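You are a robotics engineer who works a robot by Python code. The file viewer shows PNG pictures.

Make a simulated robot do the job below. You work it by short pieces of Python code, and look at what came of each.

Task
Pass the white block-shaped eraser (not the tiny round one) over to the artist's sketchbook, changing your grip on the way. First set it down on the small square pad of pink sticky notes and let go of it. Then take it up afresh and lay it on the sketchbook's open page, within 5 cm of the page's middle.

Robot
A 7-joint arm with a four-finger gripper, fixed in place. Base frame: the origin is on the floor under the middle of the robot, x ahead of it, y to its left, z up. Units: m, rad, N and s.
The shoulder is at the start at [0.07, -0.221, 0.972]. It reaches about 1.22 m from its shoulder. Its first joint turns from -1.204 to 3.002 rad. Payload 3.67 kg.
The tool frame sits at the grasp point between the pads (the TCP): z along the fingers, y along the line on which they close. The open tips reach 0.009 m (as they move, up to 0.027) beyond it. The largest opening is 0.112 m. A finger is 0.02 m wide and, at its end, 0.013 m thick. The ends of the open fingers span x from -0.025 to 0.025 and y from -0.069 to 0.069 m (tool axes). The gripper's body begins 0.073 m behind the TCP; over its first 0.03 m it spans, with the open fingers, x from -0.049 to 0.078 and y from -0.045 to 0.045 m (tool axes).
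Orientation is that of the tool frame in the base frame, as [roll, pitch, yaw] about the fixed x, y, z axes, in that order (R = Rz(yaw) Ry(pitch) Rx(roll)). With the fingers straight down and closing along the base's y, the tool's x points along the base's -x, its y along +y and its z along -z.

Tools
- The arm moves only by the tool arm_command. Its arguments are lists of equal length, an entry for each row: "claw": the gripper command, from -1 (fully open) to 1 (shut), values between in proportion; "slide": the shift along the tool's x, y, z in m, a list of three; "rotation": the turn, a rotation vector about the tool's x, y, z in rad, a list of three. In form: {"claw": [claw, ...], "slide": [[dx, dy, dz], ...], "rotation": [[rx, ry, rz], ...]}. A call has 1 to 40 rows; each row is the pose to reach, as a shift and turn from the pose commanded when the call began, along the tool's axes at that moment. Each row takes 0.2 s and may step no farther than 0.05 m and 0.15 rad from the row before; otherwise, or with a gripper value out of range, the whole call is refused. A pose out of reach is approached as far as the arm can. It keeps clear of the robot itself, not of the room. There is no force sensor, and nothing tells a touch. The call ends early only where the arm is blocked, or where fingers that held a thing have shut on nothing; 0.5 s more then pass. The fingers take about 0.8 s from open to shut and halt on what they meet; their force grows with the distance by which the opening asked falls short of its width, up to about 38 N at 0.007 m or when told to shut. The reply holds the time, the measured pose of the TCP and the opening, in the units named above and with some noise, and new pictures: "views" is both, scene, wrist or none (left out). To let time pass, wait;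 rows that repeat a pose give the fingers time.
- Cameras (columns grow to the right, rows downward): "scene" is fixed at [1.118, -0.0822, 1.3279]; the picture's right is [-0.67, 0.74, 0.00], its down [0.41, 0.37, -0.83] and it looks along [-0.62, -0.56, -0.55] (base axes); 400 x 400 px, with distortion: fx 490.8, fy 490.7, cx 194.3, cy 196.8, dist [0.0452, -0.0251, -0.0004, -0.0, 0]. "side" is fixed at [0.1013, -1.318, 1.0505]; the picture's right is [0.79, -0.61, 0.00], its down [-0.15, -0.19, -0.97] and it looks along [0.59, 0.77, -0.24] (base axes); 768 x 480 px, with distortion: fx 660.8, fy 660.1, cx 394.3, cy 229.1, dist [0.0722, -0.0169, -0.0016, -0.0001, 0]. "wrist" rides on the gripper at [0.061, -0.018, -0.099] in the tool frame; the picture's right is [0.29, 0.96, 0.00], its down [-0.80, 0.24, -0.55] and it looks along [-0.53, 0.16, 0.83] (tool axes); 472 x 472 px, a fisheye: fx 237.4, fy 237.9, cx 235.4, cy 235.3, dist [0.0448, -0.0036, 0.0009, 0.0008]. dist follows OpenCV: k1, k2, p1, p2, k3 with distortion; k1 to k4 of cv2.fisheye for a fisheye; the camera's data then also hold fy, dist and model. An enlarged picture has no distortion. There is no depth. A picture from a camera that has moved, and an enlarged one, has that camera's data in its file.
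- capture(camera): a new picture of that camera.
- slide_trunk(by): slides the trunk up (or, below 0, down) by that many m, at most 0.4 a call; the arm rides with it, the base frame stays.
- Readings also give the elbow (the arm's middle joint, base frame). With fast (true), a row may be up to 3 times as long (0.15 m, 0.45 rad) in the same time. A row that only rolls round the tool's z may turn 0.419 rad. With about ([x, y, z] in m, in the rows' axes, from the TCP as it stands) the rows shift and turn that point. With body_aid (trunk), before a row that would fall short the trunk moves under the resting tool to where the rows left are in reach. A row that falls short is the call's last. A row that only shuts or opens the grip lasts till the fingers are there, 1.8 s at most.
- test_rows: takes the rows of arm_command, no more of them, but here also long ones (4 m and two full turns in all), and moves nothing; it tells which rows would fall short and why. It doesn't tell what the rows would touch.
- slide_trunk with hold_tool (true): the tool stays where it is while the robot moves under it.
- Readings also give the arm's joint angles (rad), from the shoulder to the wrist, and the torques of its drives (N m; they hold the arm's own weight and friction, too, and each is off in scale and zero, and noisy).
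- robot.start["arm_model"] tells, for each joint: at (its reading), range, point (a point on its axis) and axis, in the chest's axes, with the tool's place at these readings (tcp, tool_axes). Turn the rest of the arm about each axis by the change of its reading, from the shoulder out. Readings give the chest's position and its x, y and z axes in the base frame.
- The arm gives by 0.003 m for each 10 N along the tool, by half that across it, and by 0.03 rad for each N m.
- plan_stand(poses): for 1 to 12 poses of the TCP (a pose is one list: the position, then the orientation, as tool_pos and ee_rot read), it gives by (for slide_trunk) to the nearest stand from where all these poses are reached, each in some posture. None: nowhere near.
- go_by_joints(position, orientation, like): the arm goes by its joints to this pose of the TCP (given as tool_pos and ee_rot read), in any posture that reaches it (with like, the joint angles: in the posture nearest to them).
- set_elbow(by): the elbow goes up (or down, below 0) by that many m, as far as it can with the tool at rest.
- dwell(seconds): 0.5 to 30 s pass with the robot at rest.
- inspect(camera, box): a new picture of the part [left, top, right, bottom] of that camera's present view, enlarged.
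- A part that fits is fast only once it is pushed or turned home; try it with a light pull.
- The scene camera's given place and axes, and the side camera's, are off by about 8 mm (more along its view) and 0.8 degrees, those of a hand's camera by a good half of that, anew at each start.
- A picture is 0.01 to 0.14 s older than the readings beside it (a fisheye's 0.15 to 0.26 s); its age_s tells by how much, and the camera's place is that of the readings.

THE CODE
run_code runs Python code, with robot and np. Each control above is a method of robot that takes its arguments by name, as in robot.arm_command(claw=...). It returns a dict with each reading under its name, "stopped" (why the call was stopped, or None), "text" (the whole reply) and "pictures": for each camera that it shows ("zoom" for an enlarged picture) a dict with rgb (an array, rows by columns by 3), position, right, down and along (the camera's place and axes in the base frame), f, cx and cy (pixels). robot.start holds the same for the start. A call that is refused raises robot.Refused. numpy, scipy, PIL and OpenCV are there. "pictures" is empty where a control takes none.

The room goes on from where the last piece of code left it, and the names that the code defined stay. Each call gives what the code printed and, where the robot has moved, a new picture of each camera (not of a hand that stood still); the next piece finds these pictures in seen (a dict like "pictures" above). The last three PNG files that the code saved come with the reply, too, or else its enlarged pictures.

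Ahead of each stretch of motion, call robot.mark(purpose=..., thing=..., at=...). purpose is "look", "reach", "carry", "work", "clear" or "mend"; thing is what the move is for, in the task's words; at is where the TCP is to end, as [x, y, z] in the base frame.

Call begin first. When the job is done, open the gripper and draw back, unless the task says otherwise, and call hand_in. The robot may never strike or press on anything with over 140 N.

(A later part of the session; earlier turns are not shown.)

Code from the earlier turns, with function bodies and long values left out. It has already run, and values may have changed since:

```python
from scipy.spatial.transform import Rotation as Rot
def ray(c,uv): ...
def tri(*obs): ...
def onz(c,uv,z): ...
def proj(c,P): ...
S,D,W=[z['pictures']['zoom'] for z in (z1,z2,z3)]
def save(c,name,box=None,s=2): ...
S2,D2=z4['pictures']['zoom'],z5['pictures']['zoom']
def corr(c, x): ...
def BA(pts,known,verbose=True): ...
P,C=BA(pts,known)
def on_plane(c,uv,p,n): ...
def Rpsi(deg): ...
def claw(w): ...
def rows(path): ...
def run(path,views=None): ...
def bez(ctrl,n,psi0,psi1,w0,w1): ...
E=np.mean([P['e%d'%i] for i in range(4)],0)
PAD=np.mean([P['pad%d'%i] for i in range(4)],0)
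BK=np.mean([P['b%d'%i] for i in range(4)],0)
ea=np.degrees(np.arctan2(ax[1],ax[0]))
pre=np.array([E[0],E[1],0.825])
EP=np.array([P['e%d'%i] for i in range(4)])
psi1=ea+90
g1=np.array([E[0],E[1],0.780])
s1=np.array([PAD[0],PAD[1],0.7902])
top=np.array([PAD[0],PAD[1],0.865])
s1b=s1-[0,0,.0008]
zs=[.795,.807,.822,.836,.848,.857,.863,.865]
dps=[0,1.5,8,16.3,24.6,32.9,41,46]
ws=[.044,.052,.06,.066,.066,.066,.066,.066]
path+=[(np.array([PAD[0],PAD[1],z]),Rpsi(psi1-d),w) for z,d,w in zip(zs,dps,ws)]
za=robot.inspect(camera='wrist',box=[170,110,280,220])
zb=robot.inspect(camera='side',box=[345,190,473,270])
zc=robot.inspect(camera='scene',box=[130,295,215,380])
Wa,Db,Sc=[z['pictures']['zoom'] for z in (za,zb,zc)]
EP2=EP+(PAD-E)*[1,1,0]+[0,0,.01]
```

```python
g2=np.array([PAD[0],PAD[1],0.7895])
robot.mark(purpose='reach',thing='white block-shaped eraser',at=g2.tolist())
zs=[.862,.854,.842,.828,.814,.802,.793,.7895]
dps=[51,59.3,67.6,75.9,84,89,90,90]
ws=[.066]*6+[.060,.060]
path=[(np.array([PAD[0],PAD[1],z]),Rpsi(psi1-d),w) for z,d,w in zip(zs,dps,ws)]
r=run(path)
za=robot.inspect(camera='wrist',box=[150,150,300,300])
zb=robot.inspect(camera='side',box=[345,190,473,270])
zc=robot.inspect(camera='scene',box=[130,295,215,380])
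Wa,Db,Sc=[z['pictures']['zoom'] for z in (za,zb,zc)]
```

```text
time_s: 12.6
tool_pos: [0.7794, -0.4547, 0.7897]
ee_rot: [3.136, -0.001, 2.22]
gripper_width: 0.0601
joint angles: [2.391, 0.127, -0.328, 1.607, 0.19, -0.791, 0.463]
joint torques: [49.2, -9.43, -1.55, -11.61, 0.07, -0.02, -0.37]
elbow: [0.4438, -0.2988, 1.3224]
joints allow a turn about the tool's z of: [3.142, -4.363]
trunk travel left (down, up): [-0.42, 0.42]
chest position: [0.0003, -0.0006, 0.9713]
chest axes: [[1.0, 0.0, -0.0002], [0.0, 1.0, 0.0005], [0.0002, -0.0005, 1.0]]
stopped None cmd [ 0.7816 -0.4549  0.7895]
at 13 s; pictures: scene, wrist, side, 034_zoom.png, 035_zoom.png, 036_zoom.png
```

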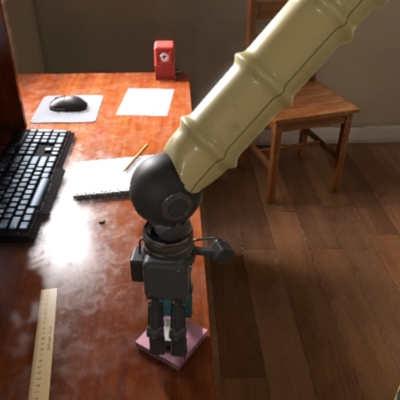

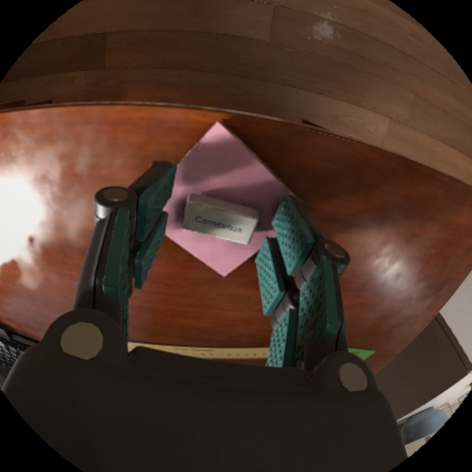

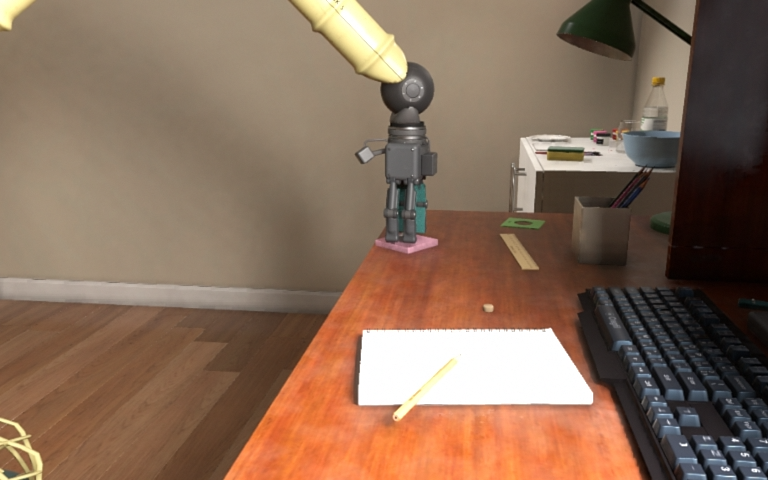

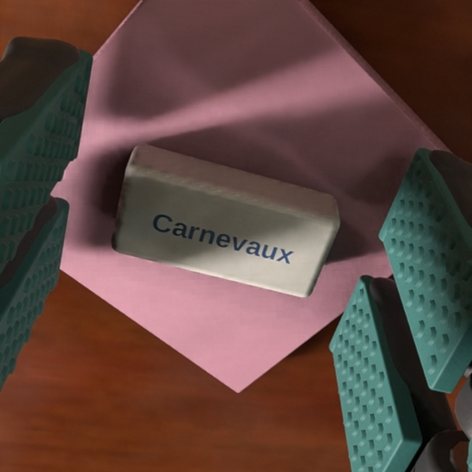

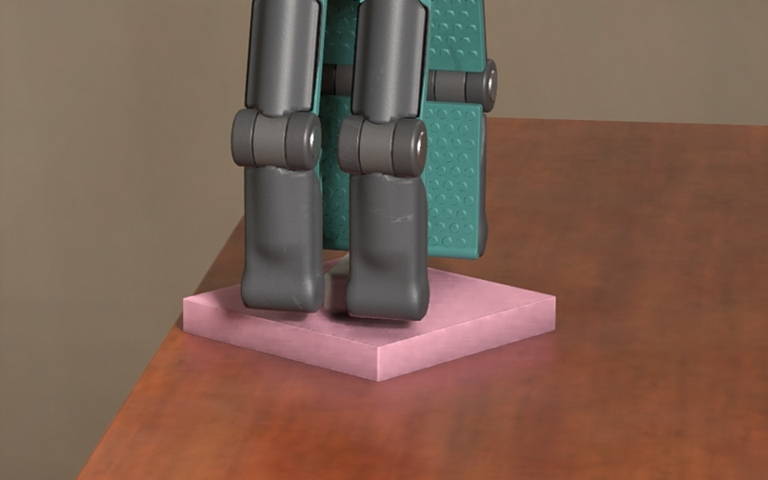

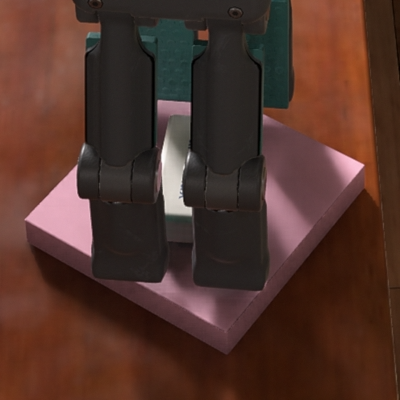

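```python
p2=np.array(r['tool_pos']);R2=Rot.from_euler('xyz',r['ee_rot']).as_matrix()
c=corr(Wa,C['w'])
def tl(uv,zt): return R2.T@(on_plane(c,uv,p2+R2@np.array([0,0,zt]),R2[:,2])-p2)
print('top',[tl(uv,.0182) for uv in [(124,174),(338,222),(308,298),(112,249)]])
print('bottom',[tl(uv,.029) for uv in [(136,144),(336,195)]])
print('tips',[tl(uv,.0252) for uv in [(92,54),(76,158),(69,201),(58,283),(417,149),(378,237),(361,276),(329,347)]])
```

```text
top [array([ 0.0053, -0.0219,  0.0182]), array([0.0071, 0.0192, 0.0182]), array([-0.0116,  0.0194,  0.0182]), array([-0.0114, -0.0212,  0.0182])]
bottom [array([ 0.0067, -0.0216,  0.029 ]), array([0.0074, 0.0196, 0.029 ])]
tips [array([ 0.023 , -0.032 ,  0.0252]), array([ 0.0023, -0.0318,  0.0252]), array([-0.0074, -0.0319,  0.0252]), array([-0.028 , -0.0314,  0.0252]), array([0.0229, 0.0301, 0.0252]), array([0.0026, 0.0302, 0.0252]), array([-0.0075,  0.0303,  0.0252]), array([-0.028 ,  0.0303,  0.0252])]
at 13 s; pictures: none, as the robot has not moved
```

```python
psi2=psi1-90
r=run([(g2,Rpsi(psi2),0.036)])
za=robot.inspect(camera='wrist',box=[150,150,300,300])
```

```text
time_s: 13.6
tool_pos: [0.7783, -0.4536, 0.7901]
ee_rot: [3.136, -0.001, 2.22]
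gripper_width: 0.0418
joint angles: [2.391, 0.127, -0.326, 1.609, 0.19, -0.792, 0.461]
joint torques: [48.21, -7.88, -1.3, -11.56, 0.09, 0.08, -0.59]
elbow: [0.4438, -0.2988, 1.3224]
joints allow a turn about the tool's z of: [3.142, -4.363]
trunk travel left (down, up): [-0.42, 0.42]
chest position: [0.0002, -0.0005, 0.9713]
chest axes: [[1.0, 0.0, -0.0001], [0.0, 1.0, 0.0004], [0.0001, -0.0004, 1.0]]
stopped None cmd [ 0.7816 -0.4549  0.7895]
at 14 s; pictures: scene, wrist, side, 039_zoom.png
```

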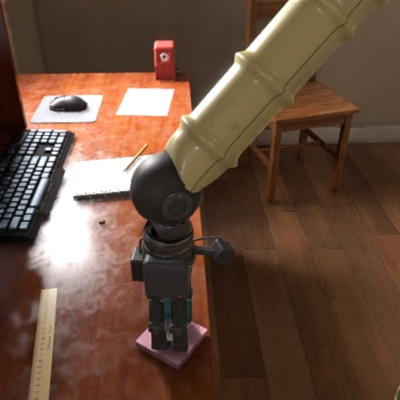

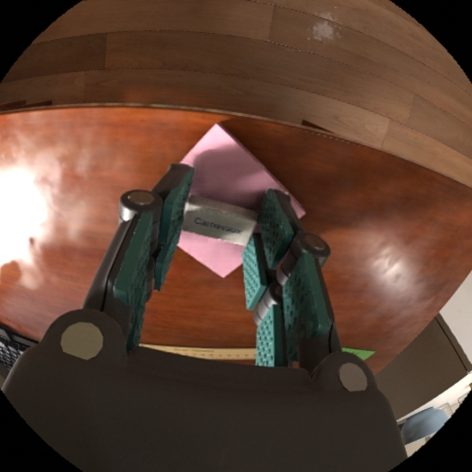

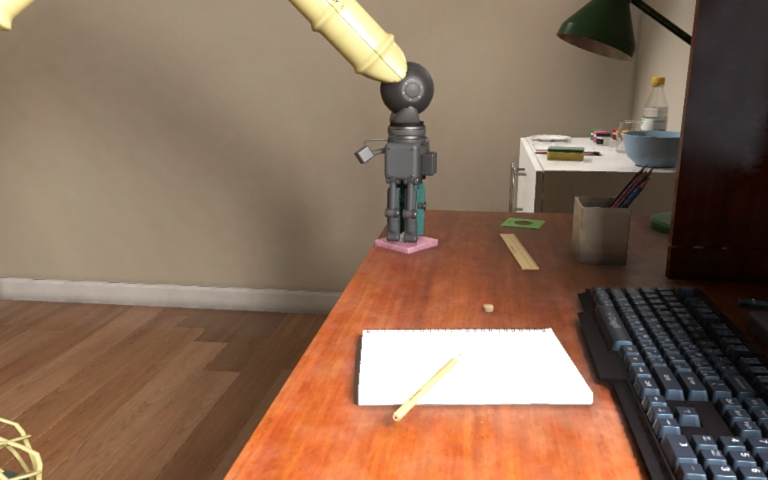

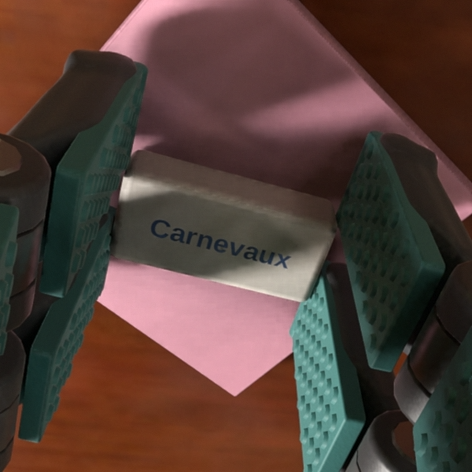

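```python
u=(P['b1']-P['b0'])+(P['b2']-P['b3']);u[2]=0;u/=np.linalg.norm(u);v=np.array([-u[1],u[0],0])
psi3=np.degrees(np.arctan2(v[1],v[0]))
T=BK+0.026*u
ab=np.array([T[0],T[1],0.818])
robot.mark(purpose='carry',thing="white block-shaped eraser onto the sketchbook's open page",at=[float(T[0]),float(T[1]),0.792])
path=bez([g2,g2+[0,0,.06],g2+[0,0,.11],ab+[0,0,.08],ab],19,psi2,psi3,0.036,0.036)
print(np.array([p for p,_,_ in path]))
t=robot.test_rows(**rows(path))['text'];print(t)
if 'every row' in t:
    r=run(path)
    za=robot.inspect(camera='wrist',box=[100,20,400,320])
    zb=robot.inspect(camera='side',box=[400,290,560,390])
    zc=robot.inspect(camera='scene',box=[75,130,155,210])
    Wa,Db,Sc=[z['pictures']['zoom'] for z in (za,zb,zc)]
```

```text
[[ 0.7816 -0.4549  0.7939]
 [ 0.7813 -0.4555  0.8064]
 [ 0.7785 -0.4607  0.825 ]
 [ 0.77   -0.4766  0.8432]
 [ 0.7567 -0.5013  0.8564]
 [ 0.7405 -0.5315  0.8656]
 [ 0.7224 -0.5652  0.8719]
 [ 0.703  -0.6013  0.8758]
 [ 0.6829 -0.6388  0.8777]
 [ 0.6625 -0.6768  0.8778]
 [ 0.6424 -0.7143  0.8762]
 [ 0.6229 -0.7505  0.873 ]
 [ 0.6047 -0.7844  0.8682]
 [ 0.5882 -0.8151  0.8618]
 [ 0.574  -0.8416  0.8538]
 [ 0.5627 -0.8627  0.8442]
 [ 0.5551 -0.8769  0.8329]
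 [ 0.5521 -0.8825  0.8223]
 [ 0.5518 -0.8829  0.818 ]]
every row is in reach
time_s: 17.9
tool_pos: [0.5503, -0.8838, 0.8196]
ee_rot: [-3.14, 0.003, 2.511]
gripper_width: 0.0418
joint angles: [2.641, 0.681, -0.695, 1.391, -0.152, -0.934, -0.204]
joint torques: [29.94, -38.06, 3.85, -12.99, 0.01, -0.18, -0.31]
elbow: [0.28, -0.5671, 1.2978]
joints allow a turn about the tool's z of: [4.014, -3.142]
trunk travel left (down, up): [-0.42, 0.42]
chest position: [-0.0005, -0.0062, 0.9725]
chest axes: [[1.0, -0.0001, -0.0004], [0.0001, 1.0, 0.0074], [0.0004, -0.0074, 1.0]]
stopped None cmd [ 0.5518 -0.8829  0.818 ]
at 18 s; pictures: scene, wrist, side, 043_zoom.png, 044_zoom.png, 045_zoom.png
```

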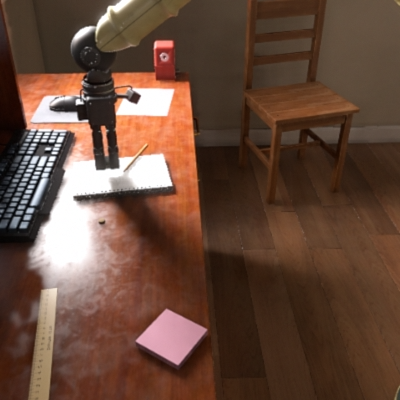

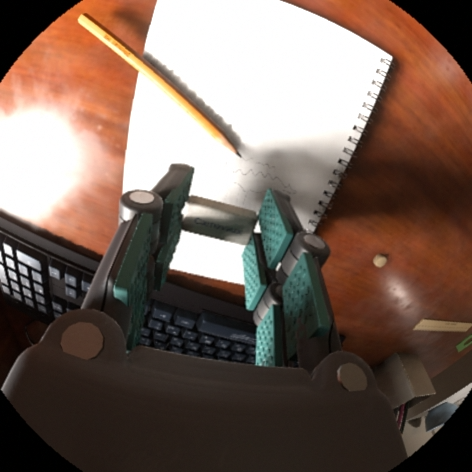

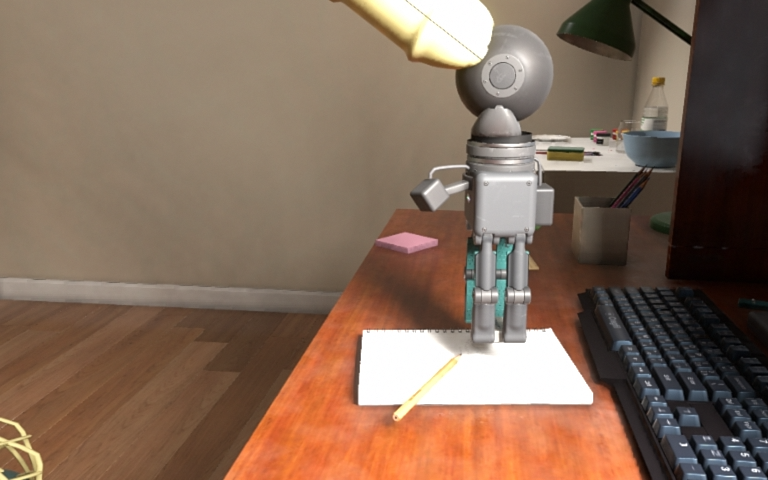

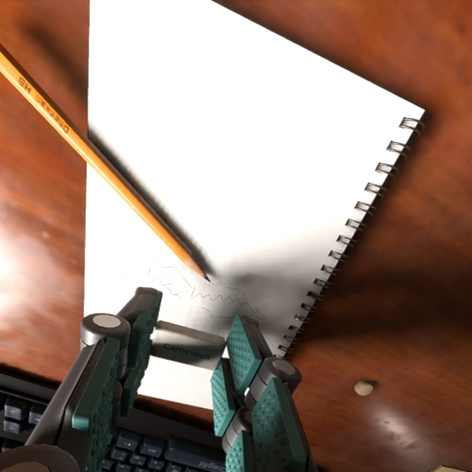

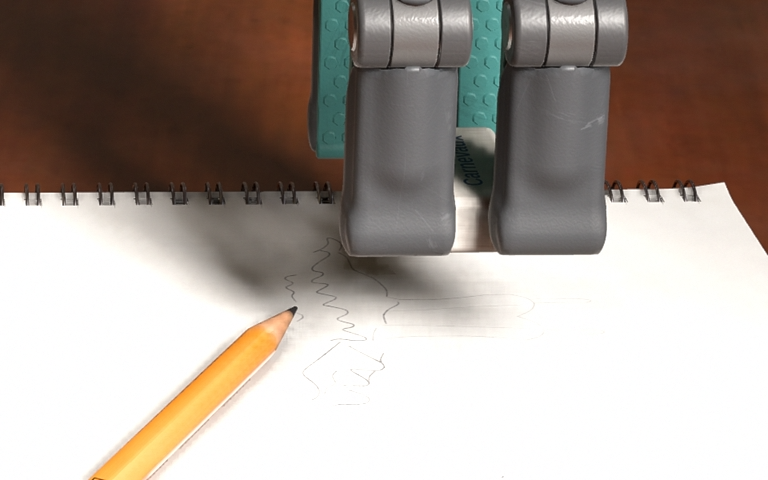

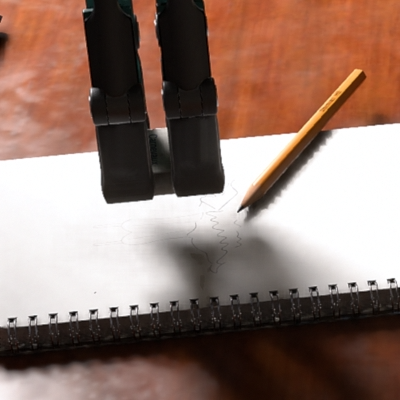

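```python
p3=np.array(r['tool_pos']);R3=Rot.from_euler('xyz',r['ee_rot']).as_matrix()
cw,cd,cs=corr(Wa,C['w']),corr(Db,C['d']),corr(Sc,C['s'])
for o in [((cw,(210,281)),(cd,(297,307))),((cw,(210,281)),(cs,(237,212))),((cs,(237,212)),(cd,(297,307))),((cw,(425.5,110)),(corr(D2,C['d']),(65,128))),((cw,(425.5,110)),(corr(S2,C['s']),(357,235)))]:
    q,e=tri(*o);print(q,e,R3.T@(q-p3))
for t in [(.025,.021,.0268),(.025,-.030,.0268),(-.025,-.030,.0268),(0,-.021,.0295),(0,.021,.0295),(-.025,.03,.0268)]:
    Q=p3+R3@np.array(t);print(t,proj(cd,Q),proj(cs,Q))
# eraser's lower edge, seen between the fingers, on the plane of its end faces
print(on_plane(cd,(473,251),p3-.021*R3[:,1],R3[:,1]),on_plane(cs,(163,194),p3+.021*R3[:,1],R3[:,1]))
```

```text
[ 0.5285 -0.8636  0.766 ] [0.0006472942390284008, 0.0006472942390285568] [0.0297 0.0035 0.0535]
[ 0.5286 -0.8637  0.7651] [0.0006050091177386399, 0.0006050091177388665] [0.0295 0.0035 0.0544]
[ 0.5296 -0.8634  0.7658] [1.3780850789618042e-05, 1.3780850789672901e-05] [0.0289 0.0043 0.0538]
[ 0.4889 -0.745   0.7626] [0.0005664498036197962, 0.0005664498036197272] [0.1316 0.076  0.0565]
[ 0.4893 -0.745   0.7625] [0.0008653632786438264, 0.0008653632786437675] [0.1313 0.0762 0.0566]
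(0.025, 0.021, 0.0268) [[308.8219 157.5302]] [[225.7247 178.7952]]
(0.025, -0.03, 0.0268) [[340.402  253.6597]] [[218.1389 124.2717]]
(-0.025, -0.03, 0.0268) [[590.8822 251.366 ]] [[106.6828 134.7003]]
(0, -0.021, 0.0295) [[457.6366 246.9608]] [[164.1375 144.1311]]
(0, 0.021, 0.0295) [[424.6662 168.3276]] [[168.6609 189.7758]]
(-0.025, 0.03, 0.0268) [[533.1324 140.0586]] [[110.5491 200.2584]]
[ 0.5405 -0.9027  0.7893] [ 0.5648 -0.8685  0.7882]
at 18 s; pictures: none, as the robot has not moved
```

```python
s2=np.array([T[0],T[1],0.7913])
r=run(bez([ab,s2],4,psi3,psi3,0.036,0.036))
zb=robot.inspect(camera='side',box=[400,290,560,390])
zc=robot.inspect(camera='scene',box=[75,130,155,210])
Db,Sc=[z['pictures']['zoom'] for z in (zb,zc)]
print(proj(corr(Db,C['d']),[0.5405,-0.9027,0.7625]),proj(corr(Sc,C['s']),[0.5648,-0.8685,0.7625]))
```

```text
time_s: 19.0
tool_pos: [0.5501, -0.886, 0.7931]
ee_rot: [-3.141, 0.003, 2.511]
gripper_width: 0.0418
joint angles: [2.609, 0.705, -0.681, 1.389, -0.152, -0.902, -0.208]
joint torques: [27.22, -35.94, 3.67, -11.18, 0.32, -0.19, -0.33]
elbow: [0.2868, -0.576, 1.2855]
joints allow a turn about the tool's z of: [4.014, -3.142]
trunk travel left (down, up): [-0.42, 0.42]
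chest position: [-0.0003, -0.0059, 0.971]
chest axes: [[1.0, -0.0003, 0.0], [0.0003, 1.0, 0.0059], [0.0, -0.0059, 1.0]]
stopped None cmd [ 0.5518 -0.8829  0.7913]
[[467.7614 372.8959]] [[169.0648 244.4566]]
at 19 s; pictures: scene, wrist, side, 048_zoom.png, 049_zoom.png
```

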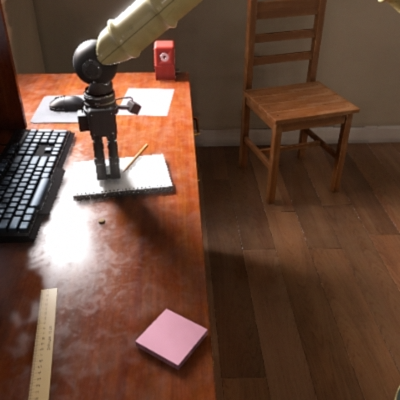

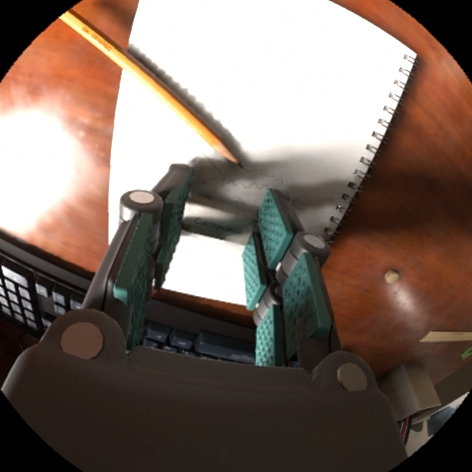

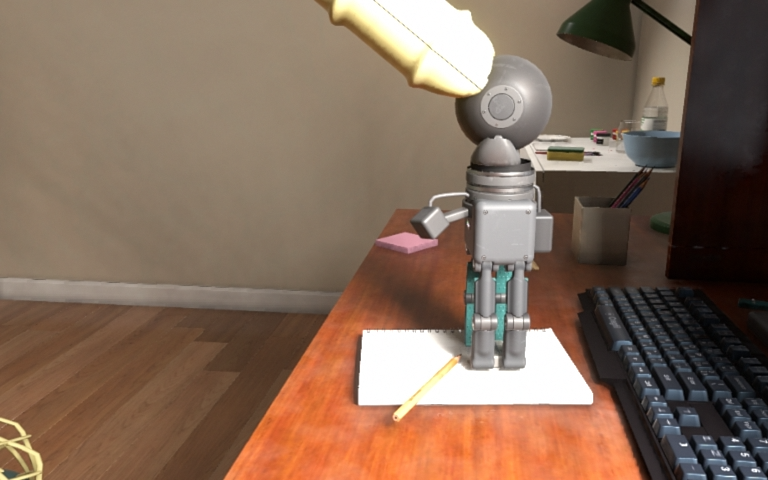

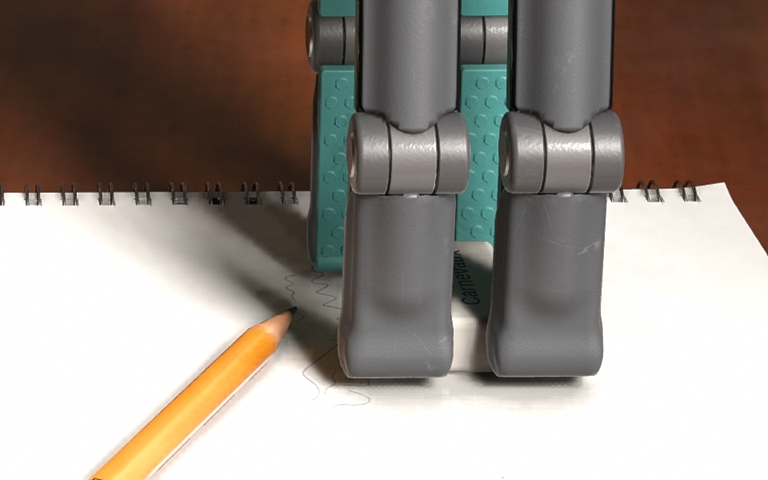

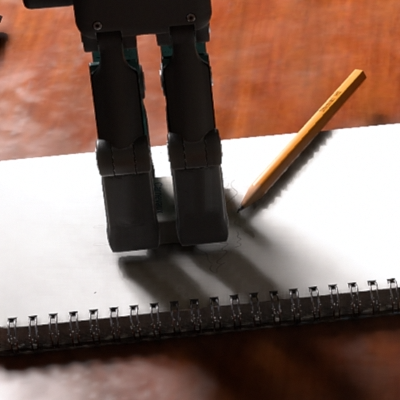

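```python
up=np.array([T[0],T[1],0.93])
robot.mark(purpose='clear',thing="white block-shaped eraser on the sketchbook's open page",at=up.tolist())
pp=bez([s2,up],7,psi3,psi3,0.06,0.112)
r=run([(s2,Rpsi(psi3),0.06)]+pp)
zb=robot.inspect(camera='side',box=[340,295,610,445])
zc=robot.inspect(camera='scene',box=[65,115,185,235])
zd=robot.inspect(camera='scene',box=[120,260,230,370])
Db,Sc=[z['pictures']['zoom'] for z in (zb,zc)]
```

```text
time_s: 21.3
tool_pos: [0.5483, -0.8844, 0.9281]
ee_rot: [-3.141, 0.003, 2.51]
gripper_width: 0.1115
joint angles: [2.737, 0.623, -0.728, 1.325, -0.159, -1.1, -0.208]
joint torques: [29.28, -38.51, 4.04, -13.22, 0.05, -0.08, -0.45]
elbow: [0.2565, -0.5419, 1.3366]
joints allow a turn about the tool's z of: [3.84, -2.967]
trunk travel left (down, up): [-0.42, 0.42]
chest position: [0.0004, -0.0023, 0.9712]
chest axes: [[1.0, 0.0, -0.0001], [0.0, 1.0, 0.0035], [0.0001, -0.0035, 1.0]]
stopped None cmd [ 0.5518 -0.8829  0.93  ]
at 21 s; pictures: scene, wrist, side, 052_zoom.png, 053_zoom.png, 054_zoom.png
```

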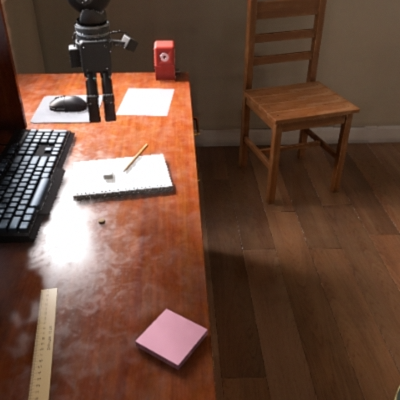

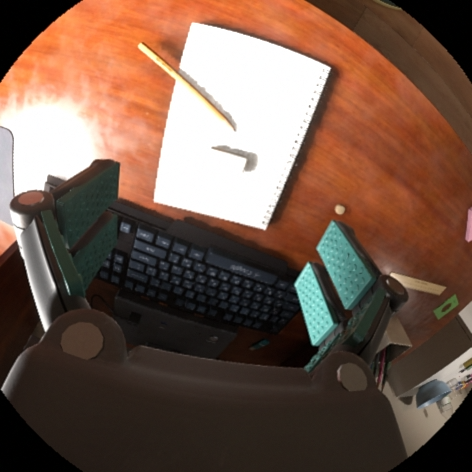

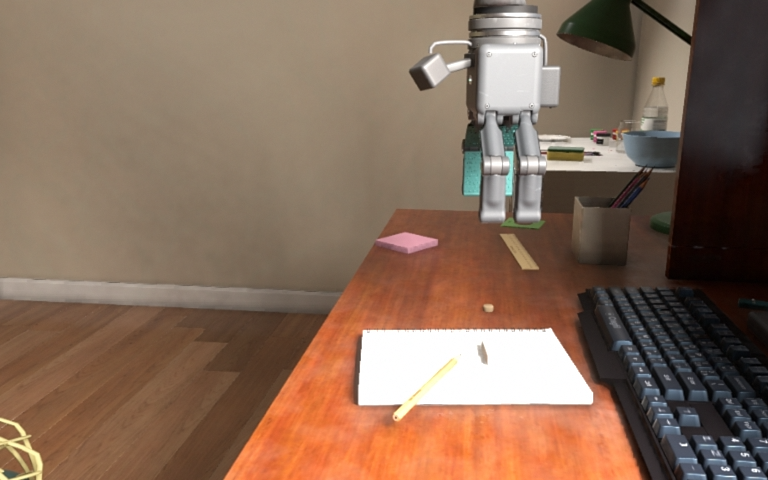

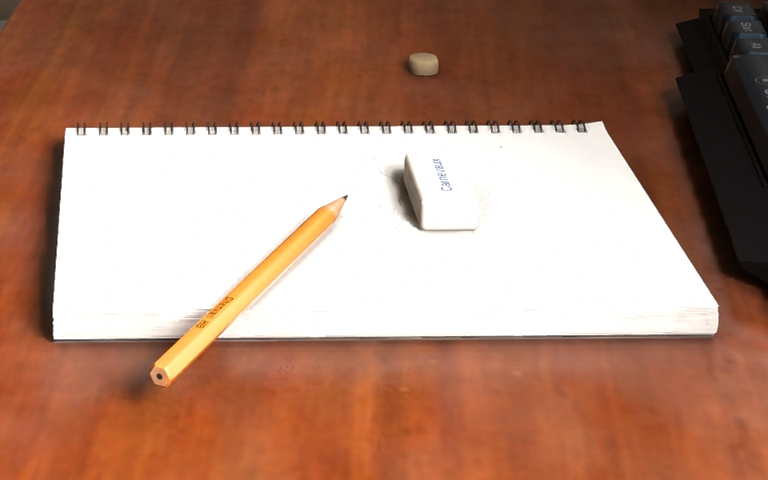

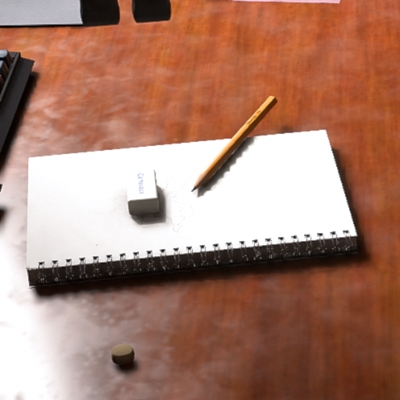

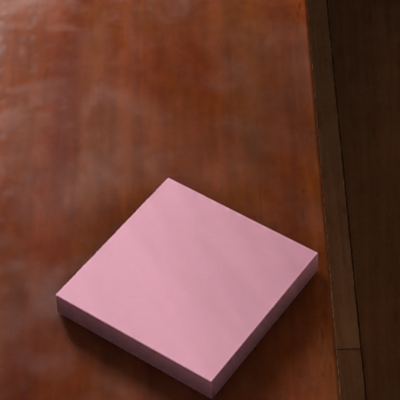

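```python
q,e=tri((corr(Db,C['d']),(441,175)),(corr(Sc,C['s']),(141,183)))
print(q,e,'from middle',np.linalg.norm((q-BK)[:2]))
cs=corr(S,C['s'])
print('pad shift',onz(cs,(168.5,177.5),.76)-onz(cs,(168,179.5),.76))
```

```text
[ 0.5542 -0.8848  0.7745] [6.039845339090272e-05, 6.039845339085564e-05] from middle 0.029031468883184808
pad shift [-0.001  -0.0007  0.    ]
at 21 s; pictures: none, as the robot has not moved
```

Request:
hand_in()

```text
Handed in.
```

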